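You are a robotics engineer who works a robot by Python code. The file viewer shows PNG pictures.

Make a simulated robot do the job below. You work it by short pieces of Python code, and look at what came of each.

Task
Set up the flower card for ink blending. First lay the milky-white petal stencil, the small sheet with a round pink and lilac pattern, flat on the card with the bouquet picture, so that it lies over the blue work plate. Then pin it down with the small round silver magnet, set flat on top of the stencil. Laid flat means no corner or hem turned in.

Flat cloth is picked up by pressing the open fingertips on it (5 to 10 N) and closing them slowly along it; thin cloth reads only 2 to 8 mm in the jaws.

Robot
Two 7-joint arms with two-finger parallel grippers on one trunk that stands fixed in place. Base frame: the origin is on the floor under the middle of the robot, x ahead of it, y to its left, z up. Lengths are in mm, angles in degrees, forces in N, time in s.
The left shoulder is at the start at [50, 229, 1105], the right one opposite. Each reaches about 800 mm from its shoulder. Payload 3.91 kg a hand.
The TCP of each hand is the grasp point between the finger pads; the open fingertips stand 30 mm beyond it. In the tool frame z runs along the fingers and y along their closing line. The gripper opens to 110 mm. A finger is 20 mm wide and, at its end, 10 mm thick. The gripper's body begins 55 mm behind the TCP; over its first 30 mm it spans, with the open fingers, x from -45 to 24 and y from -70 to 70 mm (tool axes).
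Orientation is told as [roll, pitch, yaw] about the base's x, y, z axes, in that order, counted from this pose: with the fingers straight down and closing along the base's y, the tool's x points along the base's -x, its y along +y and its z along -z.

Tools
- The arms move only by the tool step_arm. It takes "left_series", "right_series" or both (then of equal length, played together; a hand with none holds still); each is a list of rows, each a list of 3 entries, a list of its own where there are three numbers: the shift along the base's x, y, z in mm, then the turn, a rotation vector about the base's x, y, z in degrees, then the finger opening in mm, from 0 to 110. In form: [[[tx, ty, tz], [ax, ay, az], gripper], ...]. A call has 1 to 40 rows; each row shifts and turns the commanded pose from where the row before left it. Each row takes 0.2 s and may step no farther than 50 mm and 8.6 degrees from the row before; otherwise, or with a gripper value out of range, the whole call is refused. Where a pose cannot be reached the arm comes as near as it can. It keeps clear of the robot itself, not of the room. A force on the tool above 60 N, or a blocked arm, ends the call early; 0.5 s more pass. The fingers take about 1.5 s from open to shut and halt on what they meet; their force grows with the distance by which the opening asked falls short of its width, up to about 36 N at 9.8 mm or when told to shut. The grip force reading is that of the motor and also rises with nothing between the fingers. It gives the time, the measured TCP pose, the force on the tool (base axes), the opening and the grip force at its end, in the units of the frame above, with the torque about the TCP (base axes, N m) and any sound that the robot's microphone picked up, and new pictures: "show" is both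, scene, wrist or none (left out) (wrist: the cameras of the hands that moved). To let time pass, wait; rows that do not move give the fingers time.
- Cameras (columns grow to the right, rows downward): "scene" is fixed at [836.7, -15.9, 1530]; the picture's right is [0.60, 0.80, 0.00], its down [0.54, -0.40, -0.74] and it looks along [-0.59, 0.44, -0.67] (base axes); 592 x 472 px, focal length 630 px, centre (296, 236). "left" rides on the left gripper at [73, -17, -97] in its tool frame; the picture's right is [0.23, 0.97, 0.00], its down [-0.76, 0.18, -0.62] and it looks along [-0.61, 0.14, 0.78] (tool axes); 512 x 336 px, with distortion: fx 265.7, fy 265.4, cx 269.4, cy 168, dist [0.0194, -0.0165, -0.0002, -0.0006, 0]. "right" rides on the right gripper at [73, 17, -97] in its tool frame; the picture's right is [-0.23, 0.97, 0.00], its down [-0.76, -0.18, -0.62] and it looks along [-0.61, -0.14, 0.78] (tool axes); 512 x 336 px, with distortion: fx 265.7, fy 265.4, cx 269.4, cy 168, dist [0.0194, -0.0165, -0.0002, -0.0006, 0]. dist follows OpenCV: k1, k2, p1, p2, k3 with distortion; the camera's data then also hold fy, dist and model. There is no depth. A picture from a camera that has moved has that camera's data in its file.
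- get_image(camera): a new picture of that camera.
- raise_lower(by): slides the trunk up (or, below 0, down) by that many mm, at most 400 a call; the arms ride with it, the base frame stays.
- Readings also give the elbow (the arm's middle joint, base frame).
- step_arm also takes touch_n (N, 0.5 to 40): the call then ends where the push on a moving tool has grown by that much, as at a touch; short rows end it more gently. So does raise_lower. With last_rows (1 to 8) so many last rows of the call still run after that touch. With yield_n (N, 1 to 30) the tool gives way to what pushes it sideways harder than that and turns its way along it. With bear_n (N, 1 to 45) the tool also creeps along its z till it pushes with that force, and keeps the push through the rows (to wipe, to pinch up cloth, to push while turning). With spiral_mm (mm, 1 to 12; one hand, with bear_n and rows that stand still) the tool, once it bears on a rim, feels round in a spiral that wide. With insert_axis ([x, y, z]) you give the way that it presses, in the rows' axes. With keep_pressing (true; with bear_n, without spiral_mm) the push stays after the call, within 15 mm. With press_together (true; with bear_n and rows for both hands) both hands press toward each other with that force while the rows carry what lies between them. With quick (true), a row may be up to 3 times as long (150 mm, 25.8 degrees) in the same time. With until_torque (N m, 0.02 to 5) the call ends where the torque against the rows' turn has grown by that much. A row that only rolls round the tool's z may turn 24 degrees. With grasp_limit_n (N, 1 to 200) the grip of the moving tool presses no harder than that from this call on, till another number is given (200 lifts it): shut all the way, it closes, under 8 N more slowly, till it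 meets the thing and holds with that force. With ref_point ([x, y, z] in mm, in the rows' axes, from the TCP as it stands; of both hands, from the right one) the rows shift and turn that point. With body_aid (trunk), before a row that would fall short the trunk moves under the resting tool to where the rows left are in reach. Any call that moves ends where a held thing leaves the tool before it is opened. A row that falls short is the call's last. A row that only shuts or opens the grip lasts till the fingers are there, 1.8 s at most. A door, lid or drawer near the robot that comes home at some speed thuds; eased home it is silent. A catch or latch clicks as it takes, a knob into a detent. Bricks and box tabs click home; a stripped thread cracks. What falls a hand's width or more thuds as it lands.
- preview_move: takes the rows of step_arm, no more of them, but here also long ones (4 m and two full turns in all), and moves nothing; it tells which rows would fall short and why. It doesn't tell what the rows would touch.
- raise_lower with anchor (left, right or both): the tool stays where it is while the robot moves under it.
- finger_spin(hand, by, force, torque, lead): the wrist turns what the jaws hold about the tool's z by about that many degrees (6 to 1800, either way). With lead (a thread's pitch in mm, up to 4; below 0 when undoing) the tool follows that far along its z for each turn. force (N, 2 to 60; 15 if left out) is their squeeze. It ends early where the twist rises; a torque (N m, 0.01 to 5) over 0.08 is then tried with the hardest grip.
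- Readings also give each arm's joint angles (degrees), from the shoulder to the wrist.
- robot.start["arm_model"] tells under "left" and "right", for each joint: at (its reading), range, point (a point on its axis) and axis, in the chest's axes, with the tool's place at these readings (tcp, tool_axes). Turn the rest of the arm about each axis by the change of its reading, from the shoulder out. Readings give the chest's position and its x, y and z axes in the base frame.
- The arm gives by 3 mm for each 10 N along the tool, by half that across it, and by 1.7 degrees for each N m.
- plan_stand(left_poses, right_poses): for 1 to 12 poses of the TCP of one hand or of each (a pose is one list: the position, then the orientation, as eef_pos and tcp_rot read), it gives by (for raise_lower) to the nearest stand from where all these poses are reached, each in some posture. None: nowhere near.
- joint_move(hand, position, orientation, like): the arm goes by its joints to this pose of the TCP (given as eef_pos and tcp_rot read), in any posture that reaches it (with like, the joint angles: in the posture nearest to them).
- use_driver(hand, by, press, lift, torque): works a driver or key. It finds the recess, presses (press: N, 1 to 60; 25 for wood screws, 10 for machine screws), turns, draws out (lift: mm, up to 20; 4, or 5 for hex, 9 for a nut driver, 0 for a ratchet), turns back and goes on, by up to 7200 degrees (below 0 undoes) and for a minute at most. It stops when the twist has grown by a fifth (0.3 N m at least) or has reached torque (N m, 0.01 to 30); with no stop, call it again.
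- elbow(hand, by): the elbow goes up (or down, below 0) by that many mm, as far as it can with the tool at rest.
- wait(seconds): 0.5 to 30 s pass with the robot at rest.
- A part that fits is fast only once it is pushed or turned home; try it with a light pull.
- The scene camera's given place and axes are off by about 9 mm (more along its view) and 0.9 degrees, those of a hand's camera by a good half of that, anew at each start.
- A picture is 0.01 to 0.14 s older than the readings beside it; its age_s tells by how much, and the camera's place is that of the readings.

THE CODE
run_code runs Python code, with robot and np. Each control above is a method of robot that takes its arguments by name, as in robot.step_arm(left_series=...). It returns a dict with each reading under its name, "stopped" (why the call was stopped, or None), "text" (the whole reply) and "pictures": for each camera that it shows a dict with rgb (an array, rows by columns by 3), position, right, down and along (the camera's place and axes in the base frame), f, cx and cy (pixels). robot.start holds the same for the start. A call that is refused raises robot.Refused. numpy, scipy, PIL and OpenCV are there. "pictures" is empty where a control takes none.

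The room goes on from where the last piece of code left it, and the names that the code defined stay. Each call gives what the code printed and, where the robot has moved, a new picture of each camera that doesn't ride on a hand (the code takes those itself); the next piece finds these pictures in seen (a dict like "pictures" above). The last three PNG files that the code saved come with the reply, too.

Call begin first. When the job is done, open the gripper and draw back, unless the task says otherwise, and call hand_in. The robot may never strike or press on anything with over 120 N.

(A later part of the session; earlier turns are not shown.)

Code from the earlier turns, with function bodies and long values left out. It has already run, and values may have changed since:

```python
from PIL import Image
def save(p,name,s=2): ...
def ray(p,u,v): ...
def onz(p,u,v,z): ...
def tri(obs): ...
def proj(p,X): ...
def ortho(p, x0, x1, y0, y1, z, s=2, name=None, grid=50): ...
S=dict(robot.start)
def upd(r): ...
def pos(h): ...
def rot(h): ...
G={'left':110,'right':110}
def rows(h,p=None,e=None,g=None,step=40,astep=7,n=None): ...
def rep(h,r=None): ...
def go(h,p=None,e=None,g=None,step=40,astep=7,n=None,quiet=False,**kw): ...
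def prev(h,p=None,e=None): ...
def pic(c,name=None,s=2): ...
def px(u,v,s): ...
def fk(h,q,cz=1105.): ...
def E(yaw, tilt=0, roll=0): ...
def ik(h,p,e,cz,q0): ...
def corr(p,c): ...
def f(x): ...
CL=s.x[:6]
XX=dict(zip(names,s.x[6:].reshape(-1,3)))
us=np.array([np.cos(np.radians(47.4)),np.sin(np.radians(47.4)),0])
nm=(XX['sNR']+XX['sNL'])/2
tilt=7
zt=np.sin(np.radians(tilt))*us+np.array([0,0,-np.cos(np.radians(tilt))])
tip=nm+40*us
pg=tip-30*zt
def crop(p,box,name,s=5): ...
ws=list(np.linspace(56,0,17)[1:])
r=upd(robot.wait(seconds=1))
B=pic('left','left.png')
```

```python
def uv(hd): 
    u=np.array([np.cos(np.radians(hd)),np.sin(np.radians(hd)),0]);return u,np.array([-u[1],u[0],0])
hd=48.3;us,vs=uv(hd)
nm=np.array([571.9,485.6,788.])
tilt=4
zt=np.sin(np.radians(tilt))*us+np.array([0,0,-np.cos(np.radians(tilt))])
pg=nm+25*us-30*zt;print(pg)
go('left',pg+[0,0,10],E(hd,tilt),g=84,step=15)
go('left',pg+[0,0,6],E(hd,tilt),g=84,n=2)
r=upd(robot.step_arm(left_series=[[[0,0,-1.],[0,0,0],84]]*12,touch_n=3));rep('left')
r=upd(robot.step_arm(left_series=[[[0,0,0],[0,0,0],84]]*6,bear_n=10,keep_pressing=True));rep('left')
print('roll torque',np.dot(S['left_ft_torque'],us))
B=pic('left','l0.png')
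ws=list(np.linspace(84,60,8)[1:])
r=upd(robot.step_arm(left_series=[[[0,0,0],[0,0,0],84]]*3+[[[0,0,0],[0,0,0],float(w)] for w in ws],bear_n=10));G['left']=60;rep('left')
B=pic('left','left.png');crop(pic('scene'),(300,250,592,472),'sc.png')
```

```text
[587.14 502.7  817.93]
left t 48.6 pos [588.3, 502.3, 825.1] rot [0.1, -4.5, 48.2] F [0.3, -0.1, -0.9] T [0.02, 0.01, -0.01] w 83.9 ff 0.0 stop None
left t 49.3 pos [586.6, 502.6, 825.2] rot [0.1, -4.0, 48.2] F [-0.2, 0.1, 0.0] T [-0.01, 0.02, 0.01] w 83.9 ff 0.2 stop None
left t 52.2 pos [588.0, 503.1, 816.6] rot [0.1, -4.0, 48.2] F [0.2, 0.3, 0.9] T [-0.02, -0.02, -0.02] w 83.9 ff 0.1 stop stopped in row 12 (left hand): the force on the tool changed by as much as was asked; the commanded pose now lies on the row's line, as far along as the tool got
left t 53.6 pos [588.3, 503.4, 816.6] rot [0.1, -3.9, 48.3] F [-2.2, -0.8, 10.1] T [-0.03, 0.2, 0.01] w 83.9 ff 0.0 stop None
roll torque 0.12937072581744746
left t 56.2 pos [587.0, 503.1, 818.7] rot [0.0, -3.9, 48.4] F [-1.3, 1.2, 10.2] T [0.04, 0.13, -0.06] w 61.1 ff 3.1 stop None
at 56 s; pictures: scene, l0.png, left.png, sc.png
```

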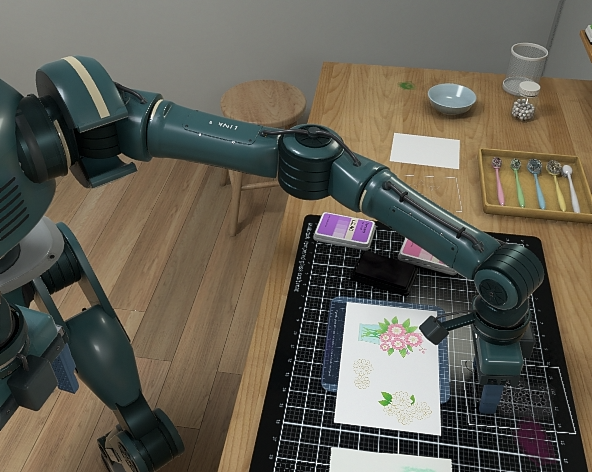

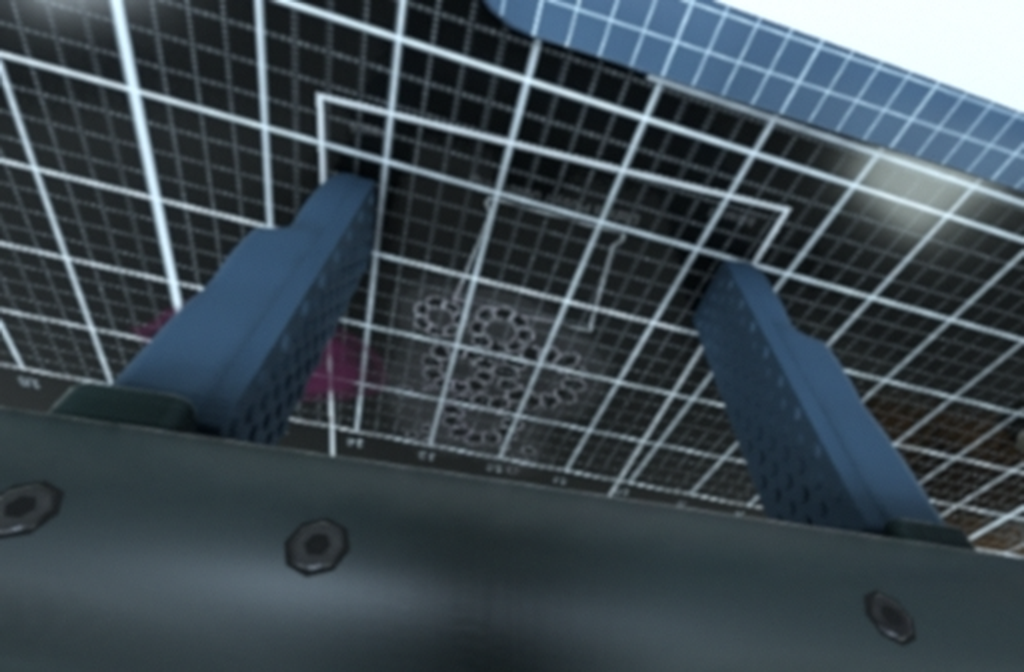

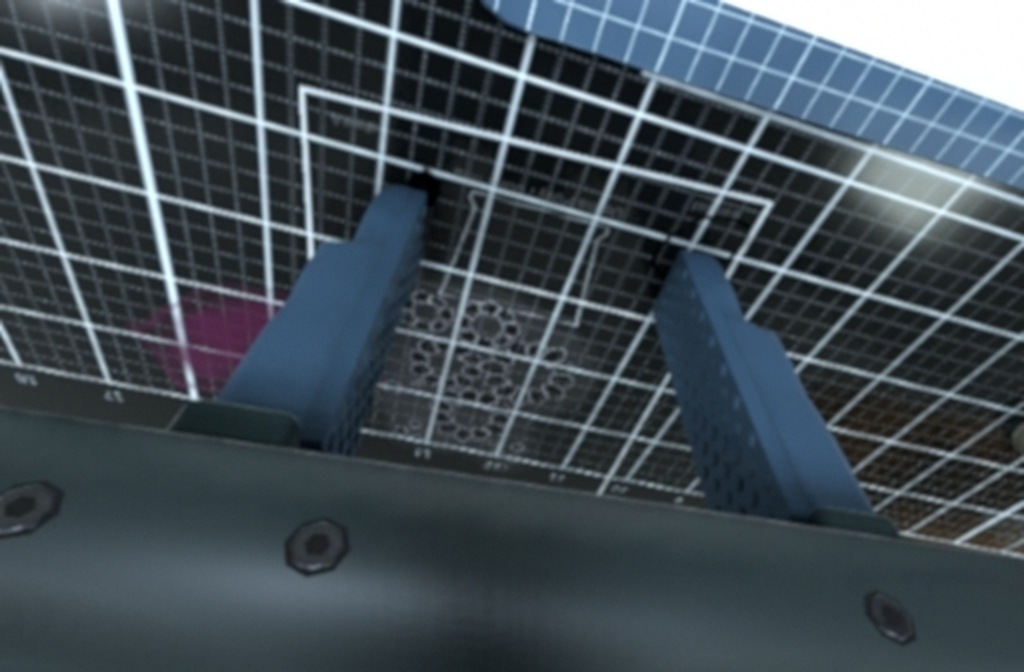

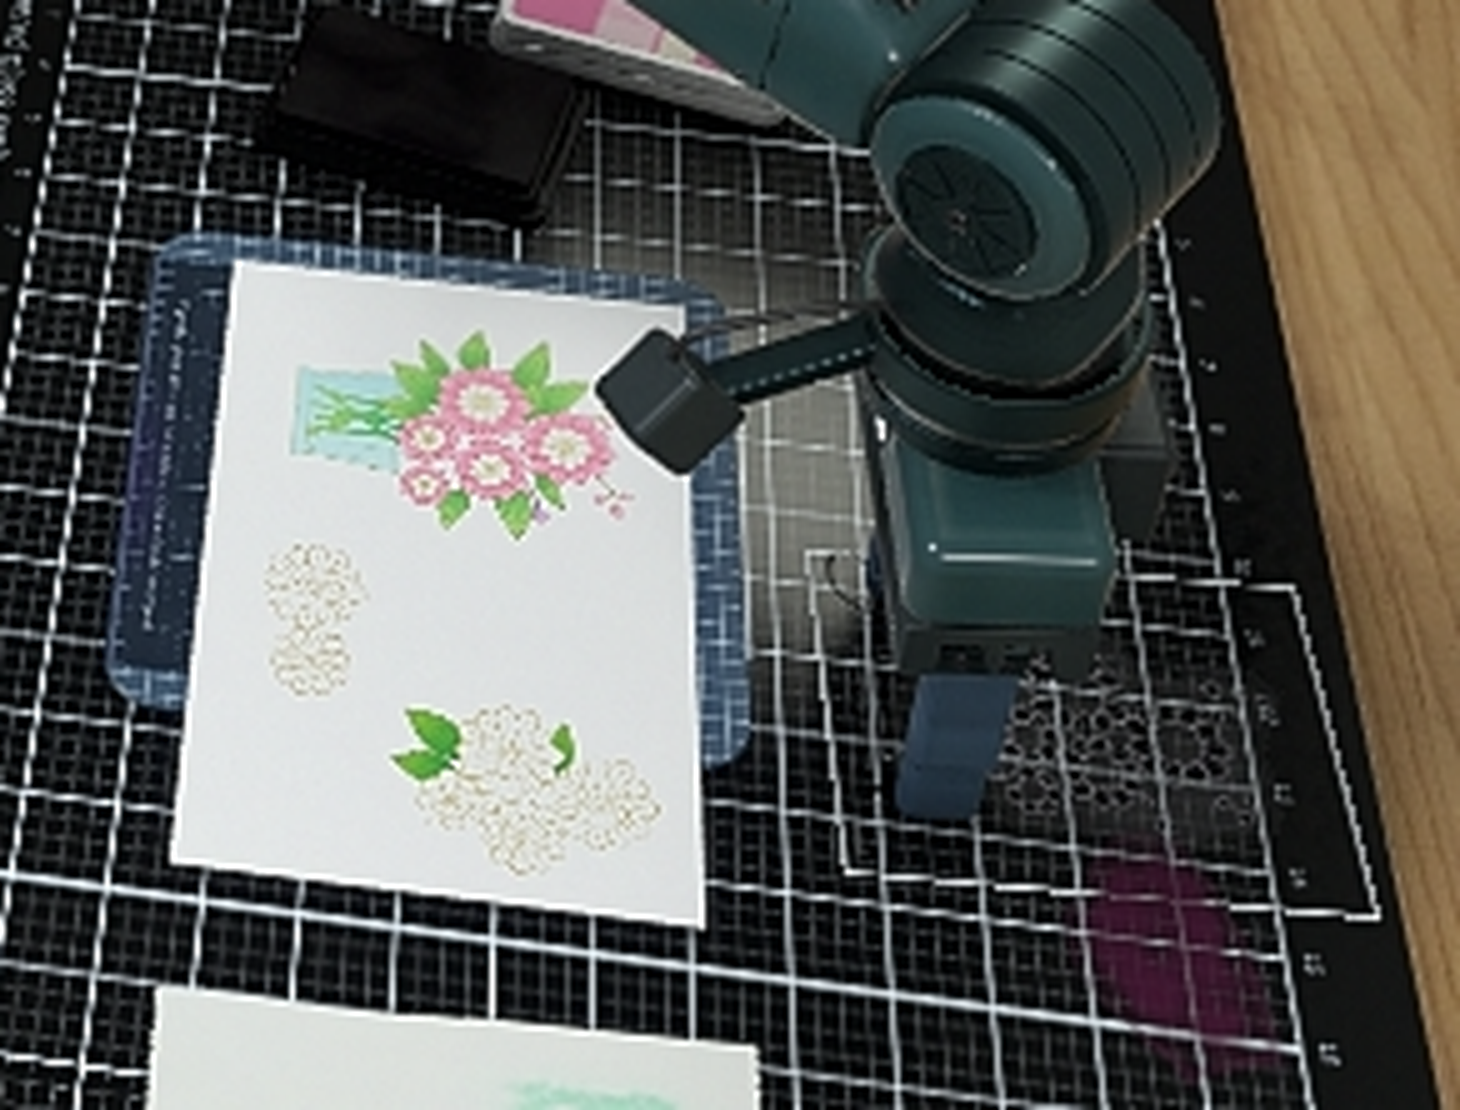

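```python
ims=[]
w0=60
for w1 in [48,36,24,12]:
    ws=list(np.linspace(w0,w1,5)[1:])
    r=upd(robot.step_arm(left_series=[[[0,0,0],[0,0,0],float(w)] for w in ws]+[[[0,0,0],[0,0,0],w1]]*2,bear_n=10));G['left']=w1;rep('left');w0=w1
    ims.append(pic('left')['rgb'])
def sheet(ims,name,nc=2,s=1.5):
    h,w=ims[0].shape[:2];nr=(len(ims)+nc-1)//nc
    o=np.zeros((h*nr,w*nc,3),np.uint8)
    for i,a in enumerate(ims): o[i//nc*h:(i//nc+1)*h,i%nc*w:(i%nc+1)*w]=a
    im=Image.fromarray(o);im.resize((int(im.width*s),int(im.height*s)),Image.LANCZOS).save(name)
sheet(ims,'seq.png');crop(pic('scene'),(300,250,592,472),'sc.png')
```

```text
left t 57.8 pos [587.2, 502.7, 818.7] rot [-0.1, -4.1, 48.6] F [0.1, 1.0, 10.2] T [0.03, 0.12, -0.03] w 48.8 ff 2.6 stop None
left t 59.4 pos [587.4, 503.2, 818.6] rot [0.1, -3.7, 48.5] F [-1.2, 1.9, 10.3] T [0.0, 0.12, 0.0] w 36.9 ff 2.2 stop None
left t 61.4 pos [587.3, 503.5, 818.7] rot [-0.1, -3.8, 48.6] F [-1.7, 1.4, 10.8] T [0.02, 0.15, 0.0] w 25.1 ff 2.5 stop None
left t 63.1 pos [587.3, 503.6, 818.7] rot [-0.1, -4.0, 48.3] F [-2.0, 1.2, 10.1] T [0.02, 0.17, 0.02] w 12.5 ff 2.5 stop None
at 63 s; pictures: scene, seq.png, sc.png
```

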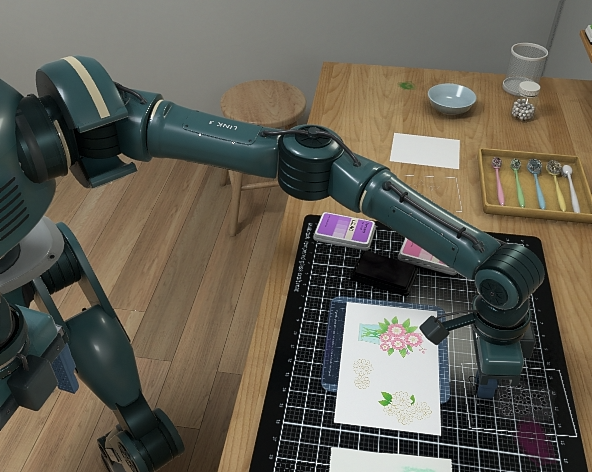

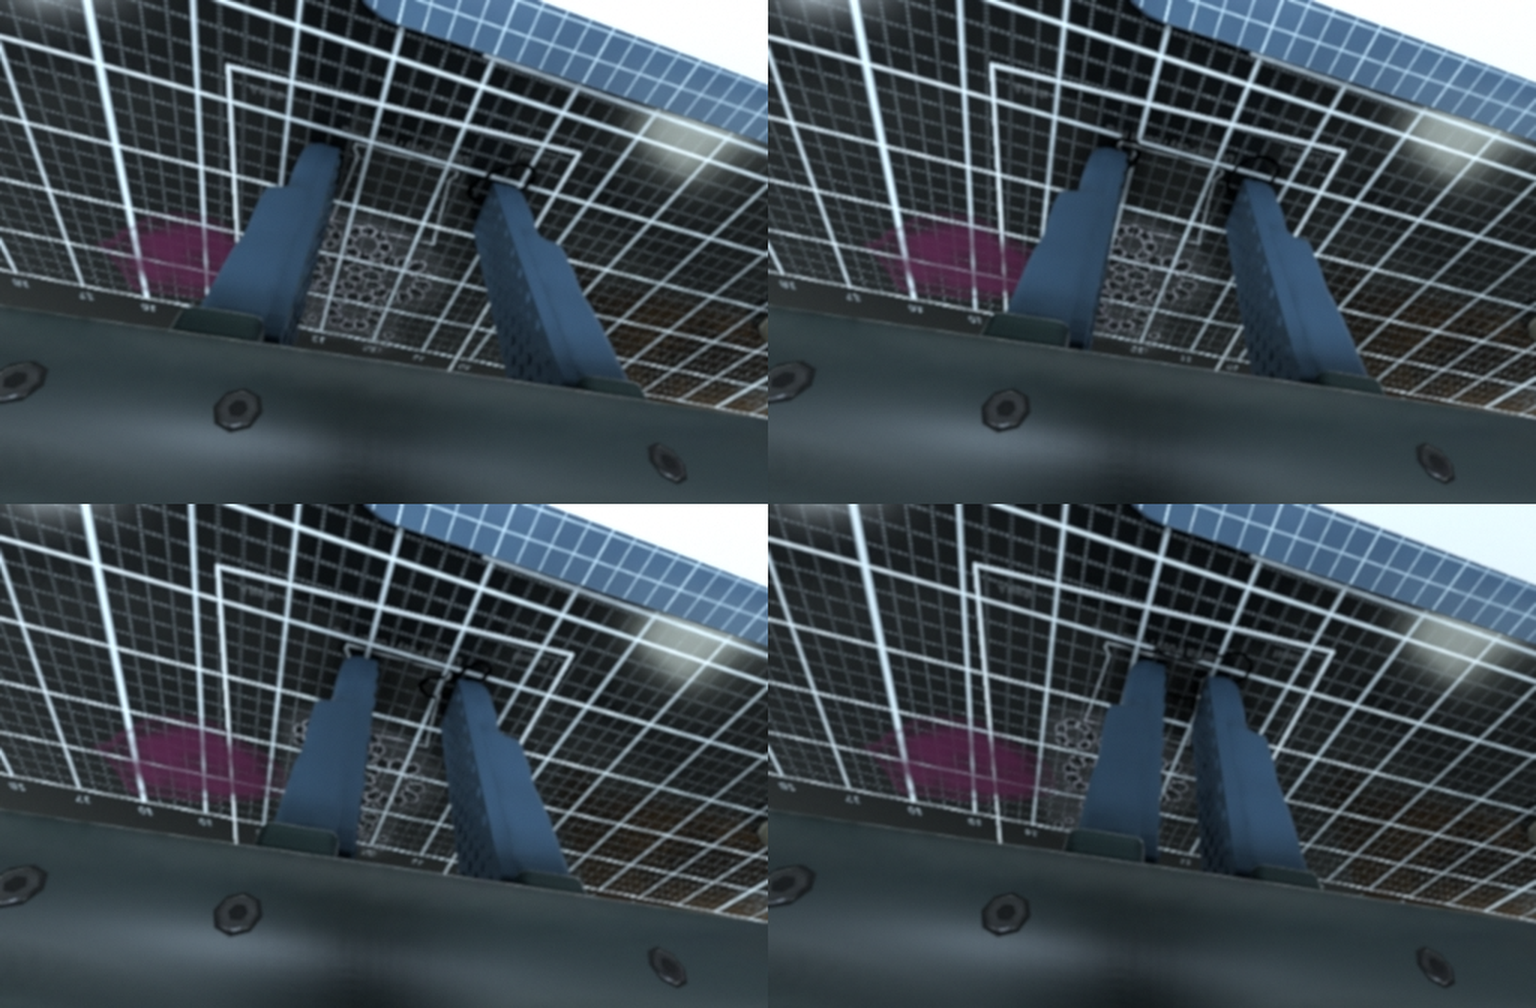

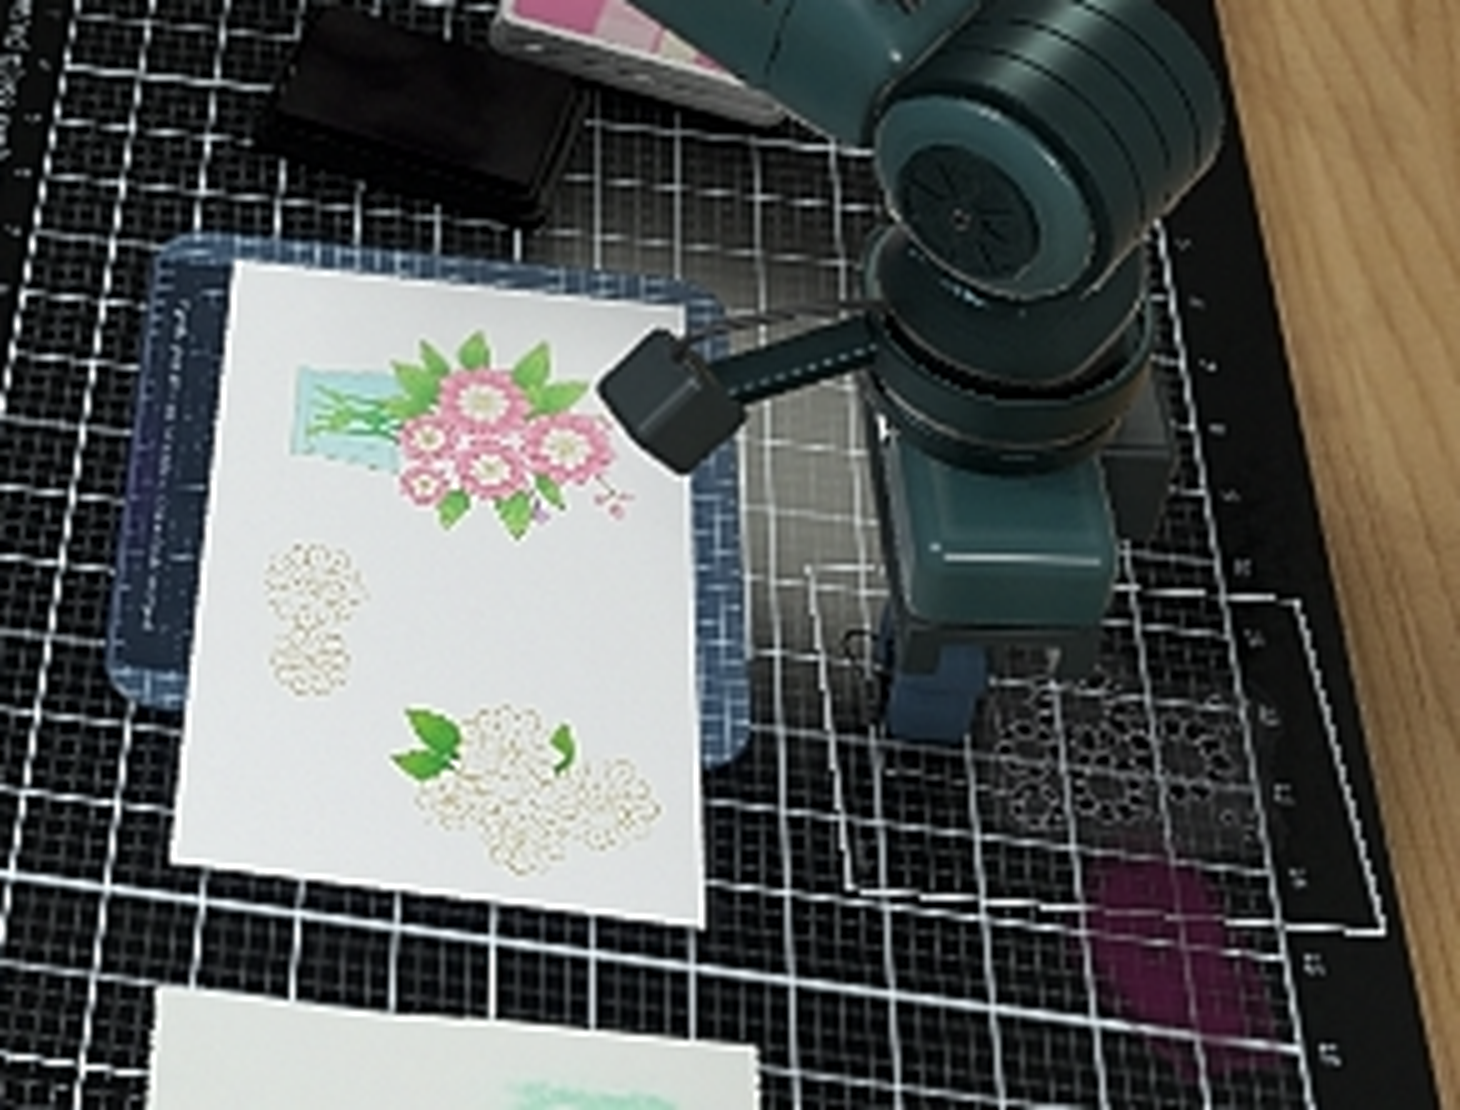

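```python
import time
go('left',pos('left')+[0,0,10],n=3)
go('left',pos('left')+np.array([0,0,12]),E(hd,4),g=110,n=3)
r=upd(robot.wait(seconds=1.5));rep('left')
B=pic('left','left.png');
ortho(corr(B,CL),500,740,410,650,787.5,4.5,'o1.png',grid=20);
```

```text
left t 64.0 pos [587.4, 503.0, 818.9] rot [-0.1, -3.9, 48.3] F [0.8, 0.4, 0.4] T [-0.03, -0.02, 0.0] w 11.8 ff 0.1 stop stopped in row 3 (left hand): the held thing left the tool; the commanded pose is now the measured one
left t 65.1 pos [587.5, 503.8, 829.8] rot [-0.2, -4.0, 48.3] F [0.1, 0.2, -0.6] T [-0.01, -0.05, 0.01] w 81.6 ff 0.7 stop None
left t 66.8 pos [587.5, 503.8, 829.8] rot [-0.2, -4.0, 48.3] F [0.0, -0.7, 0.2] T [0.0, -0.01, 0.04] w 109.9 ff 0.0 stop None
at 67 s; pictures: scene, left.png, o1.png
```

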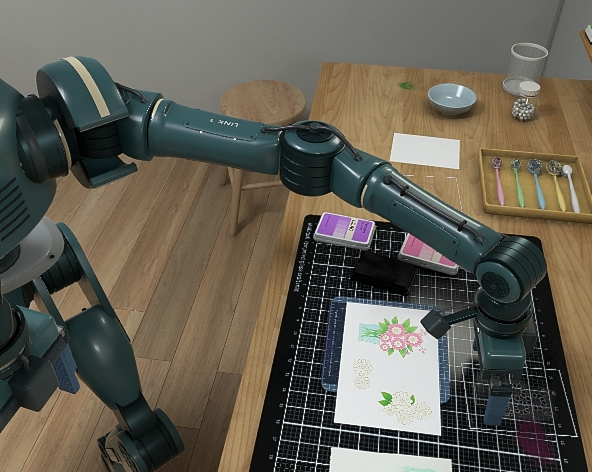

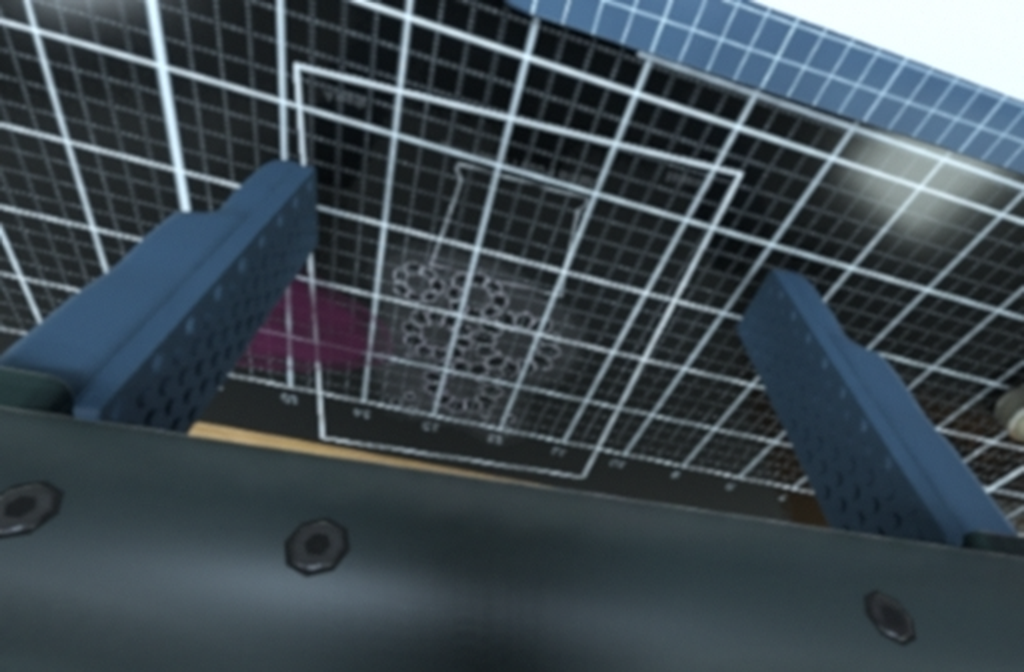

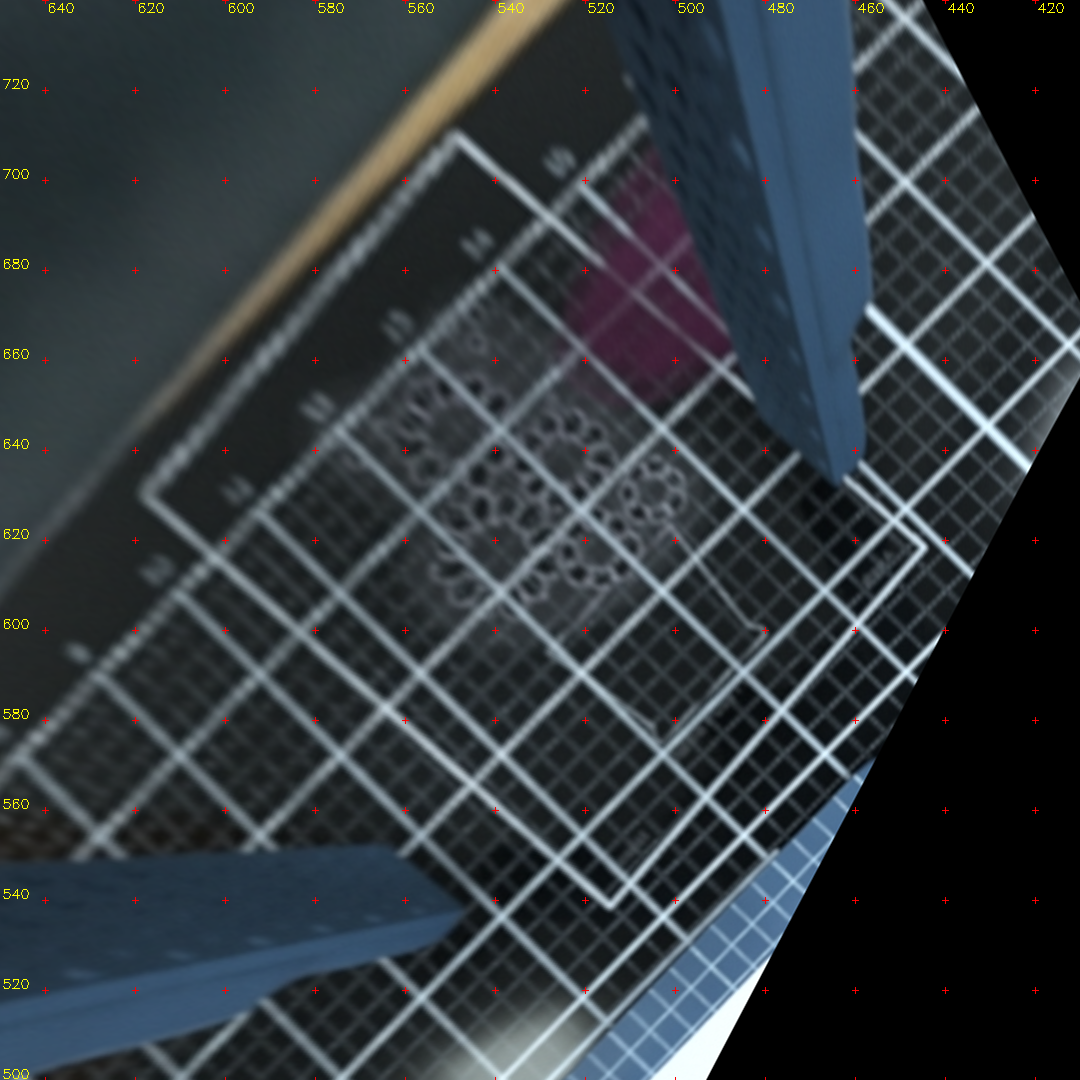

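```python
hd=48.6;us,vs=uv(hd)
nm=np.array([578.4,479.4,788.])
tilt=4
zt=np.sin(np.radians(tilt))*us+np.array([0,0,-np.cos(np.radians(tilt))])
pg=nm+25*us-30*zt;print(pg)
go('left',pg+[0,0,8],E(hd,tilt),g=50,n=5)
r=upd(robot.step_arm(left_series=[[[0,0,-1.],[0,0,0],50]]*12,touch_n=3));rep('left')
r=upd(robot.step_arm(left_series=[[[0,0,0],[0,0,0],50]]*4,bear_n=8));rep('left')
ims=[pic('left')['rgb']]
for i in range(3):
    r=upd(robot.step_arm(left_series=[[list(2.5*vs),[0,0,0],50]]*6,bear_n=8));rep('left');print('  Fv',np.dot(S['left_force'],vs))
    ims.append(pic('left')['rgb'])
sheet(ims,'seq.png')
```

```text
[593.55 496.58 817.93]
left t 68.3 pos [593.3, 498.2, 825.4] rot [0.2, -3.8, 48.8] F [-1.3, 0.1, 0.4] T [-0.01, 0.03, 0.0] w 49.6 ff 0.1 stop None
left t 71.0 pos [591.6, 496.9, 818.6] rot [0.2, -3.8, 48.8] F [0.0, 0.2, 0.2] T [-0.01, 0.01, -0.02] w 49.6 ff 0.1 stop stopped in row 11 (left hand): the force on the tool changed by as much as was asked; the commanded pose now lies on the row's line, as far along as the tool got
left t 72.0 pos [591.7, 496.7, 818.6] rot [0.0, -3.9, 48.8] F [-0.5, -0.2, 7.3] T [-0.05, 0.07, -0.01] w 49.6 ff 0.1 stop None
left t 73.5 pos [583.3, 506.0, 817.6] rot [0.0, -4.0, 48.7] F [1.1, -1.2, 6.8] T [-0.01, 0.08, -0.01] w 49.6 ff 0.0 stop None
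  Fv -1.6186964149818879
left t 75.1 pos [571.5, 516.0, 817.5] rot [0.0, -4.0, 48.6] F [1.3, -1.1, 7.6] T [-0.06, 0.09, -0.01] w 49.6 ff 0.1 stop None
  Fv -1.7025874423756147
left t 76.8 pos [560.0, 526.5, 818.2] rot [0.0, -4.0, 48.7] F [0.8, -1.2, 8.4] T [0.0, 0.08, 0.02] w 49.6 ff 0.1 stop None
  Fv -1.39366309409275
at 77 s; pictures: scene, seq.png
```

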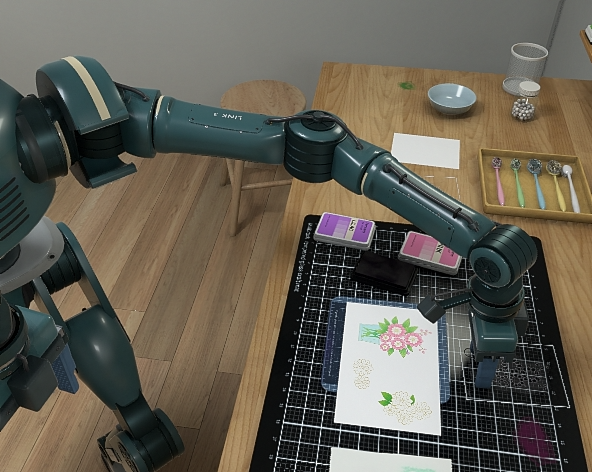

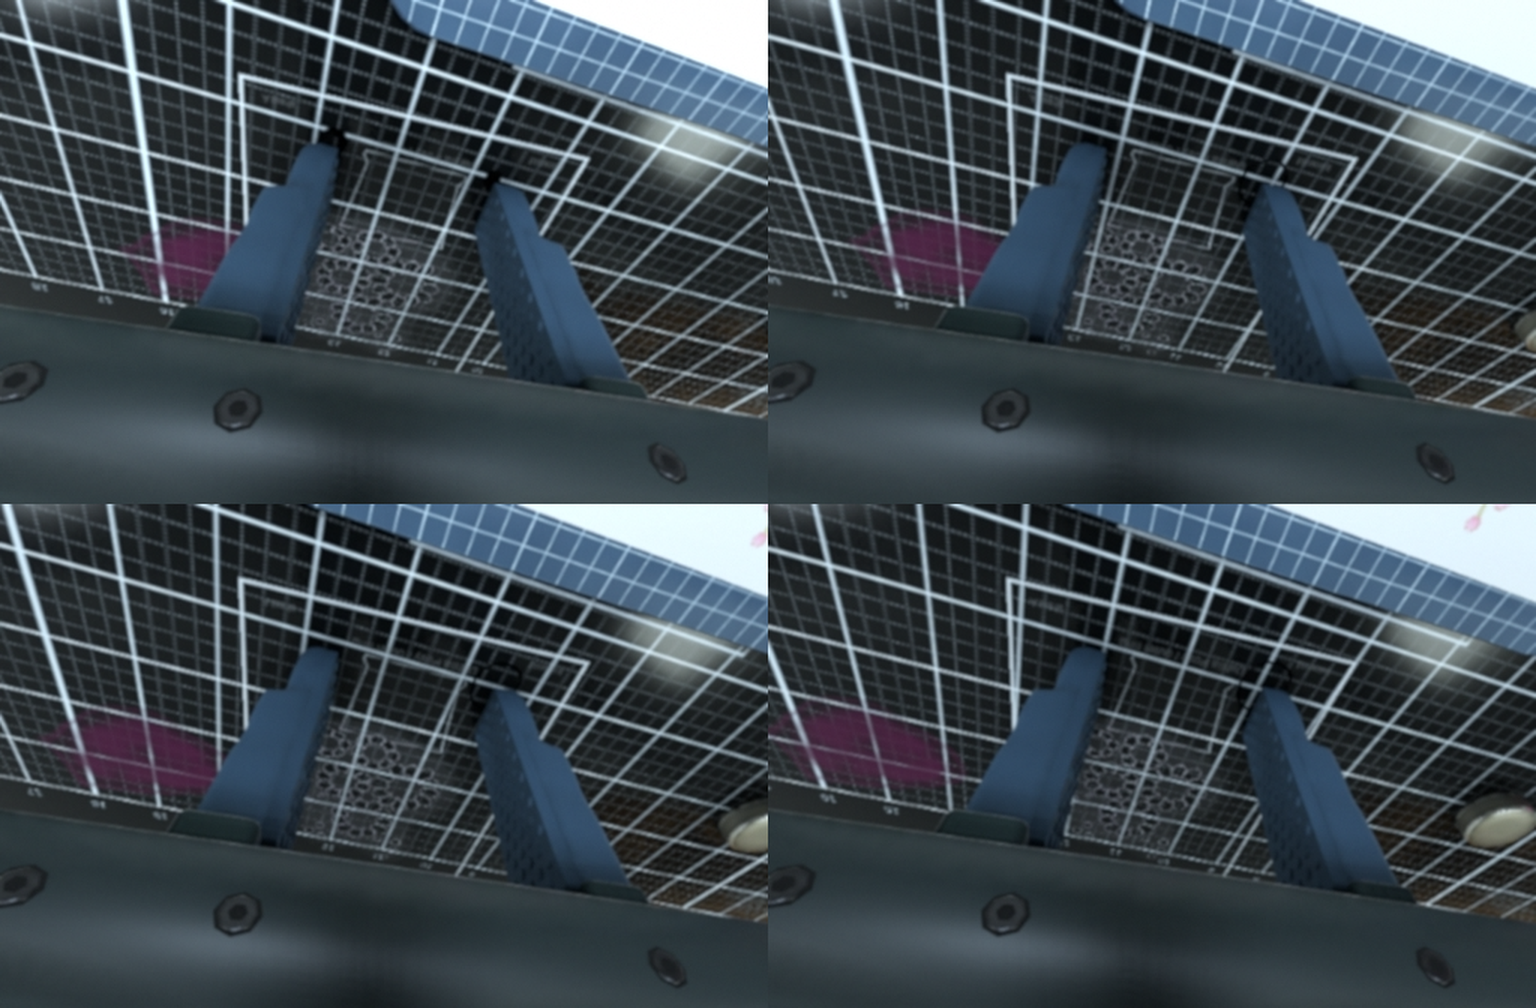

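```python
def lift_open(dz,g):
    r=upd(robot.step_arm(left_series=[[[0,0,dz/4],[0,0,0],G['left']]]*4))
    go('left',g=g,n=1)
G['left']=50
lift_open(14,86)
nm=np.array([578.4,479.4,788.])+43.5*vs
pg=nm+13*us+[0,0,30];print(pg)
go('left',pg+[0,0,8],E(hd,0),n=4)
B=pic('left','l0.png')
ortho(corr(B,CL),470,710,430,670,787.5,4.5,'o1.png',grid=20);
```

```text
left t 78.9 pos [559.8, 527.7, 827.0] rot [0.1, -3.9, 48.7] F [0.1, 0.1, -0.4] T [-0.02, 0.01, 0.02] w 86.1 ff 0.0 stop None
[554.37 517.92 818.  ]
left t 80.1 pos [552.9, 517.6, 825.4] rot [0.4, 0.0, 48.4] F [0.3, -0.5, -0.4] T [0.0, -0.02, 0.01] w 86.1 ff 0.0 stop None
at 80 s; pictures: scene, l0.png, o1.png
```

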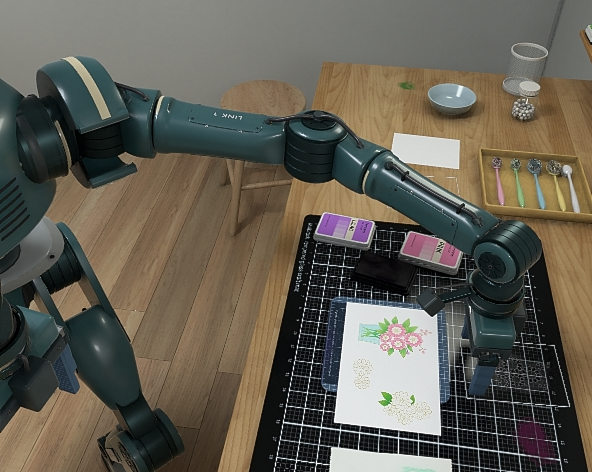

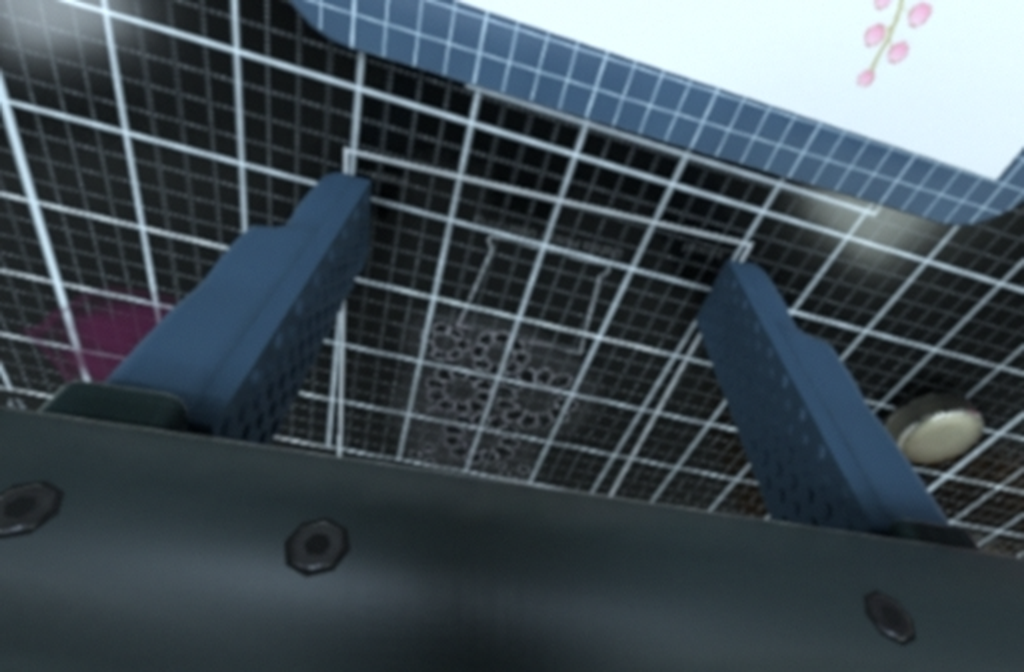

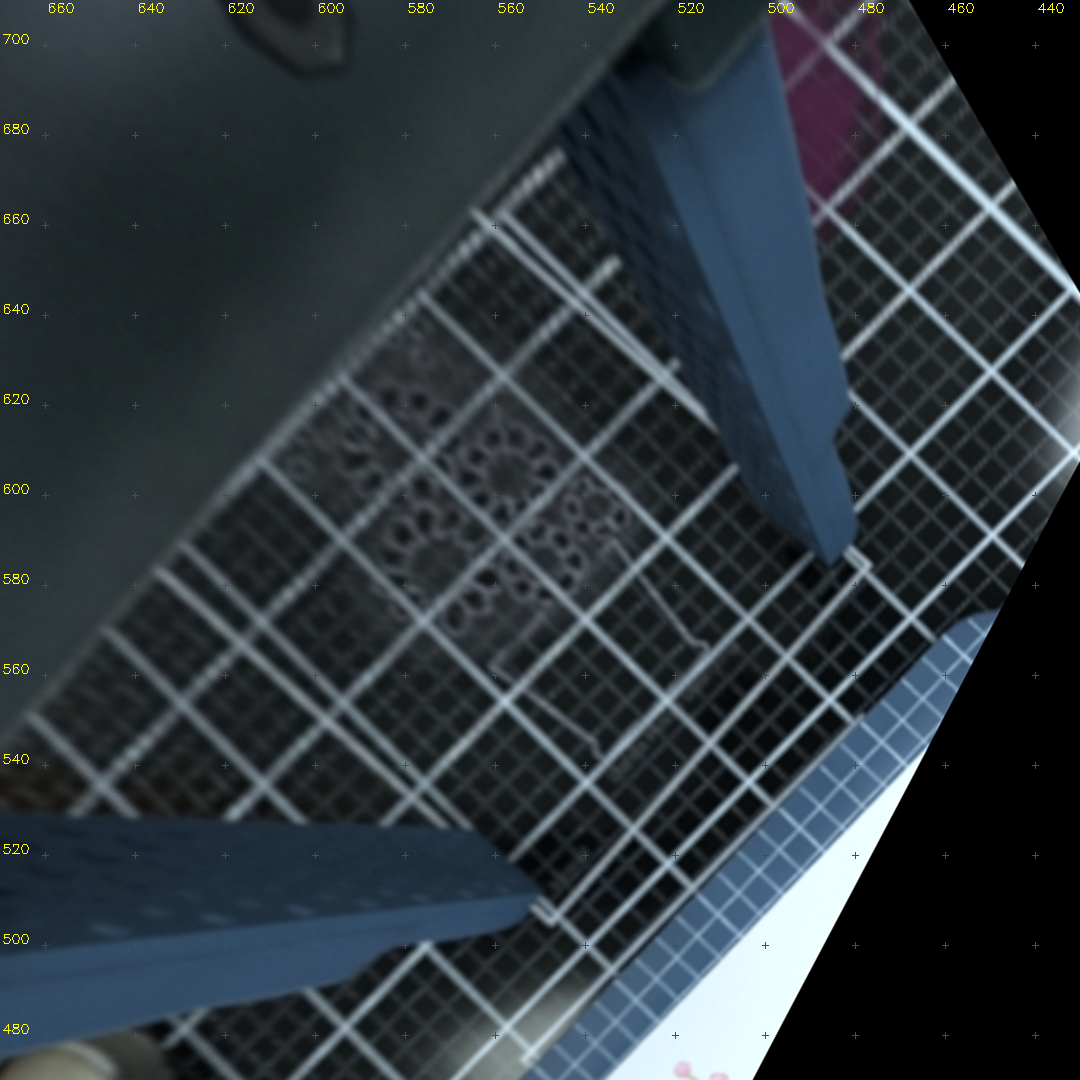

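```python
Z=[0,0,0]
go('left',pg+[0,0,6],E(hd,0),n=2)
r=upd(robot.step_arm(left_series=[[[0,0,-1.],Z,86]]*12,touch_n=3));rep('left')
r=upd(robot.step_arm(left_series=[[Z,Z,86]]*6,bear_n=15));rep('left')
ims=[pic('left')['rgb']]
w0=86
for w1 in [79,72,62]:
    ws=list(np.linspace(w0,w1,3)[1:])
    r=upd(robot.step_arm(left_series=[[Z,Z,float(w)] for w in ws for _ in range(3)]+[[Z,Z,w1]]*2,bear_n=15));G['left']=w1;rep('left');w0=w1
    ims.append(pic('left')['rgb'])
sheet(ims,'seq.png');crop(pic('scene'),(300,250,592,472),'sc.png')
```

```text
left t 80.6 pos [554.6, 518.2, 825.3] rot [-0.1, -0.1, 48.4] F [0.0, 0.2, -0.1] T [0.02, -0.02, -0.02] w 86.1 ff 0.0 stop None
left t 83.0 pos [554.2, 518.4, 817.3] rot [-0.1, -0.1, 48.4] F [0.5, -0.1, 0.1] T [0.0, 0.05, 0.01] w 86.1 ff 0.1 stop stopped in row 10 (left hand): the force on the tool passed its limit at 80 N (the readings are from after the stop); the commanded pose is now the measured one
left t 84.5 pos [554.4, 518.2, 817.0] rot [0.0, -0.2, 48.4] F [-2.0, 0.8, 14.1] T [0.13, 0.2, -0.03] w 86.1 ff 0.1 stop None
left t 86.7 pos [554.4, 518.2, 817.0] rot [0.0, -0.2, 48.6] F [-0.7, 1.1, 15.1] T [0.12, 0.19, -0.02] w 80.3 ff 3.5 stop None
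left t 88.8 pos [554.4, 518.2, 817.0] rot [-0.1, -0.2, 48.7] F [-0.3, -0.1, 14.3] T [0.18, 0.21, -0.03] w 73.4 ff 3.3 stop None
left t 91.0 pos [554.3, 518.6, 817.1] rot [0.1, -0.4, 48.4] F [-2.9, 0.5, 16.2] T [0.14, 0.16, 0.04] w 62.5 ff 3.9 stop None
at 91 s; hardest force stop 80 N; pictures: scene, seq.png, sc.png
```

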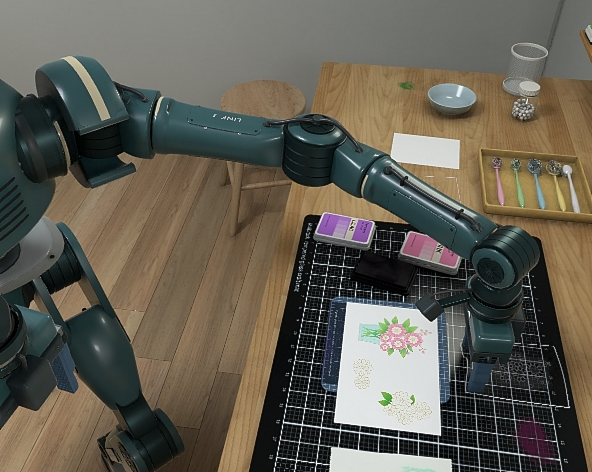

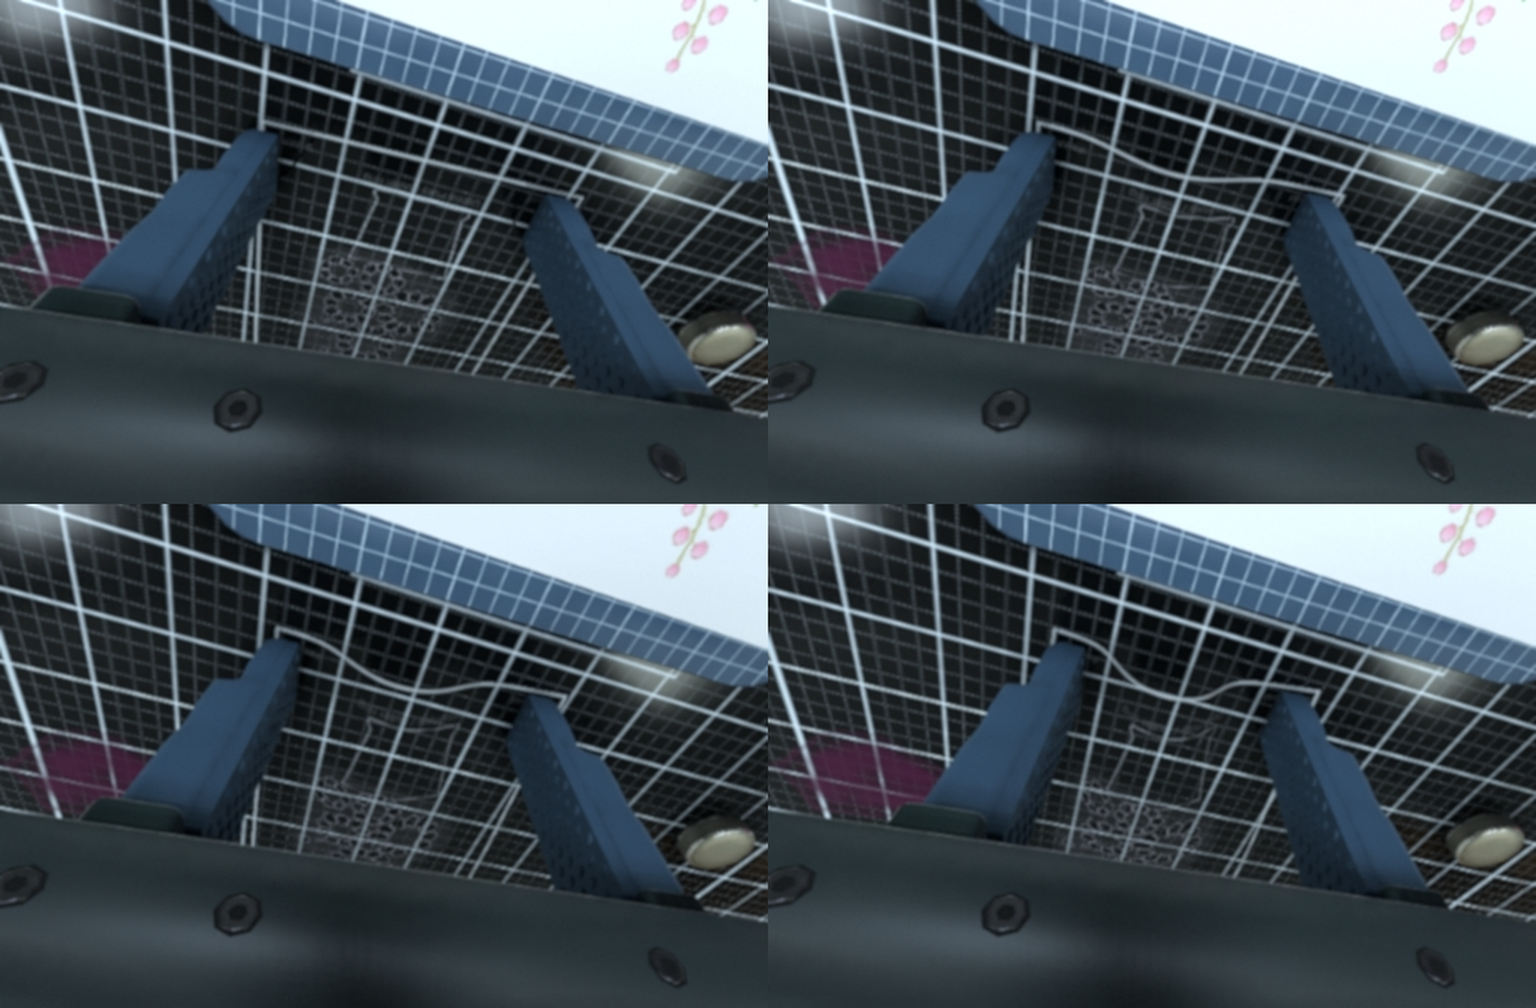

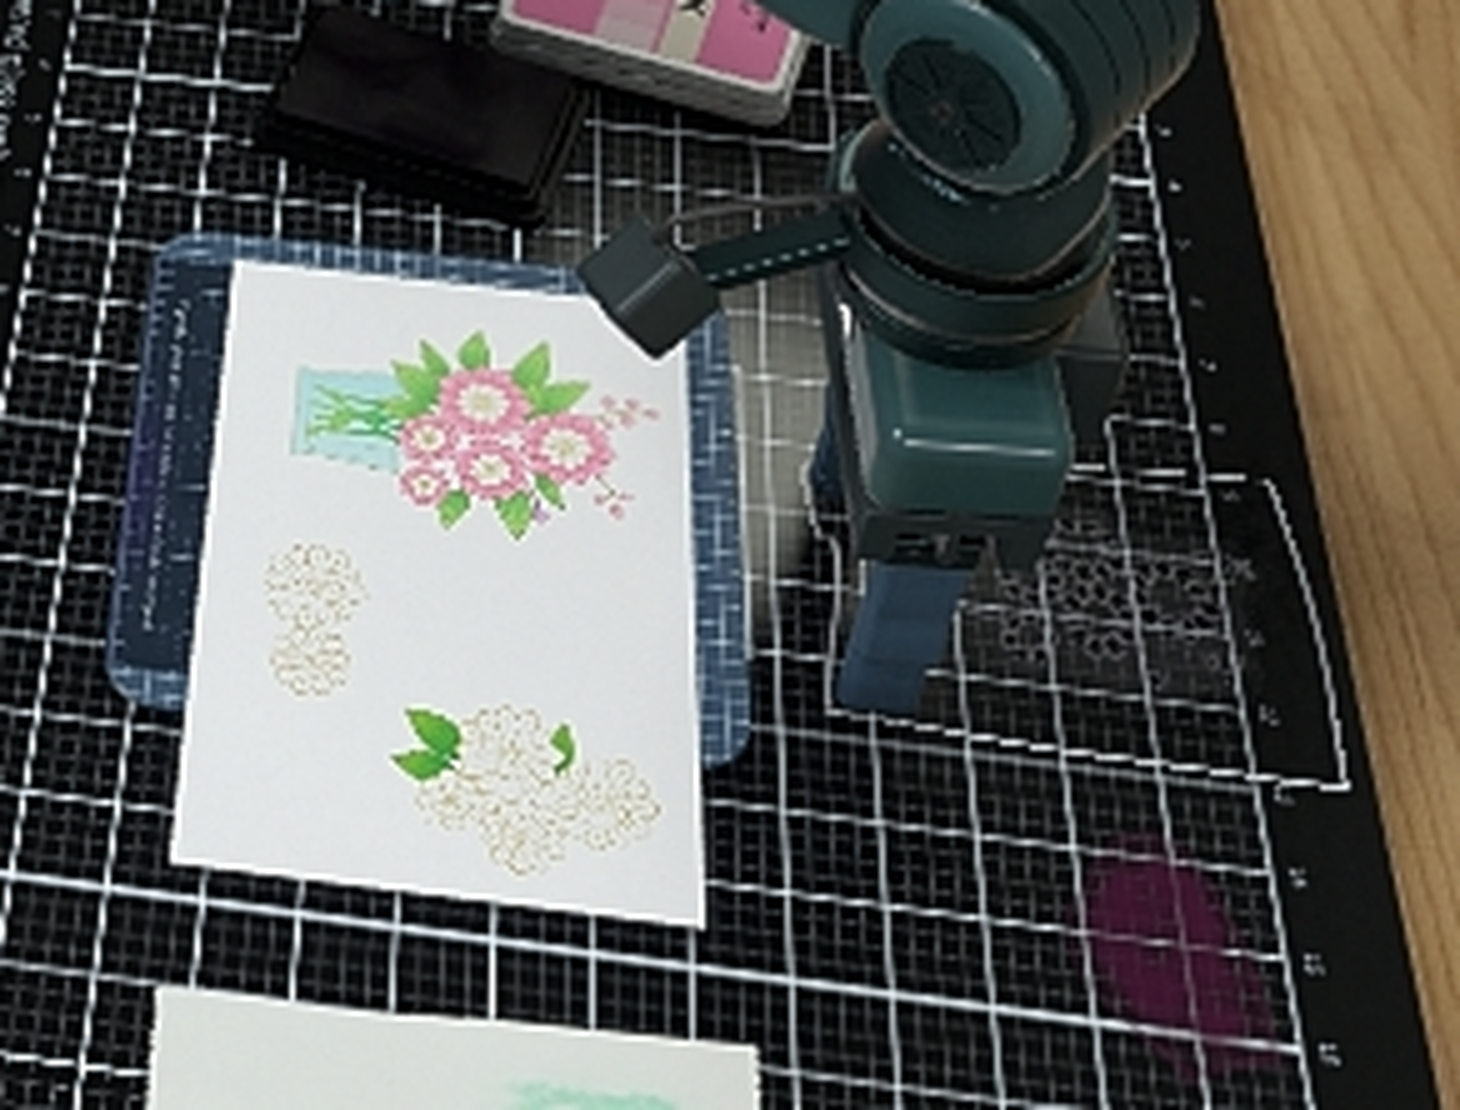

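```python
ims=[]
w0=62
for w1 in [49,36,26,16]:
    ws=list(np.linspace(w0,w1,4)[1:])
    r=upd(robot.step_arm(left_series=[[Z,Z,float(w)] for w in ws for _ in range(3)]+[[Z,Z,w1]]*2,bear_n=15));G['left']=w1;rep('left');w0=w1
    ims.append(pic('left')['rgb'])
    if S['stopped']: break
sheet(ims,'seq.png');crop(pic('scene'),(300,250,592,472),'sc.png')
```

```text
left t 94.0 pos [554.6, 518.8, 817.2] rot [0.2, -0.7, 48.6] F [-0.6, 1.5, 15.4] T [0.24, 0.1, 0.03] w 49.9 ff 4.2 stop None
left t 97.0 pos [555.0, 518.9, 819.0] rot [-0.4, -0.7, 48.5] F [0.0, 1.4, 14.6] T [0.26, 0.05, 0.0] w 37.8 ff 5.2 stop None
left t 100.0 pos [554.7, 518.9, 819.4] rot [-0.4, -0.6, 48.3] F [-0.6, 0.8, 13.8] T [0.23, 0.0, 0.0] w 27.5 ff 3.5 stop None
left t 103.0 pos [554.5, 519.0, 818.6] rot [-0.3, -0.6, 48.8] F [-1.1, 1.4, 13.8] T [0.12, -0.05, 0.02] w 16.8 ff 3.5 stop None
at 103 s; pictures: scene, seq.png, sc.png
```

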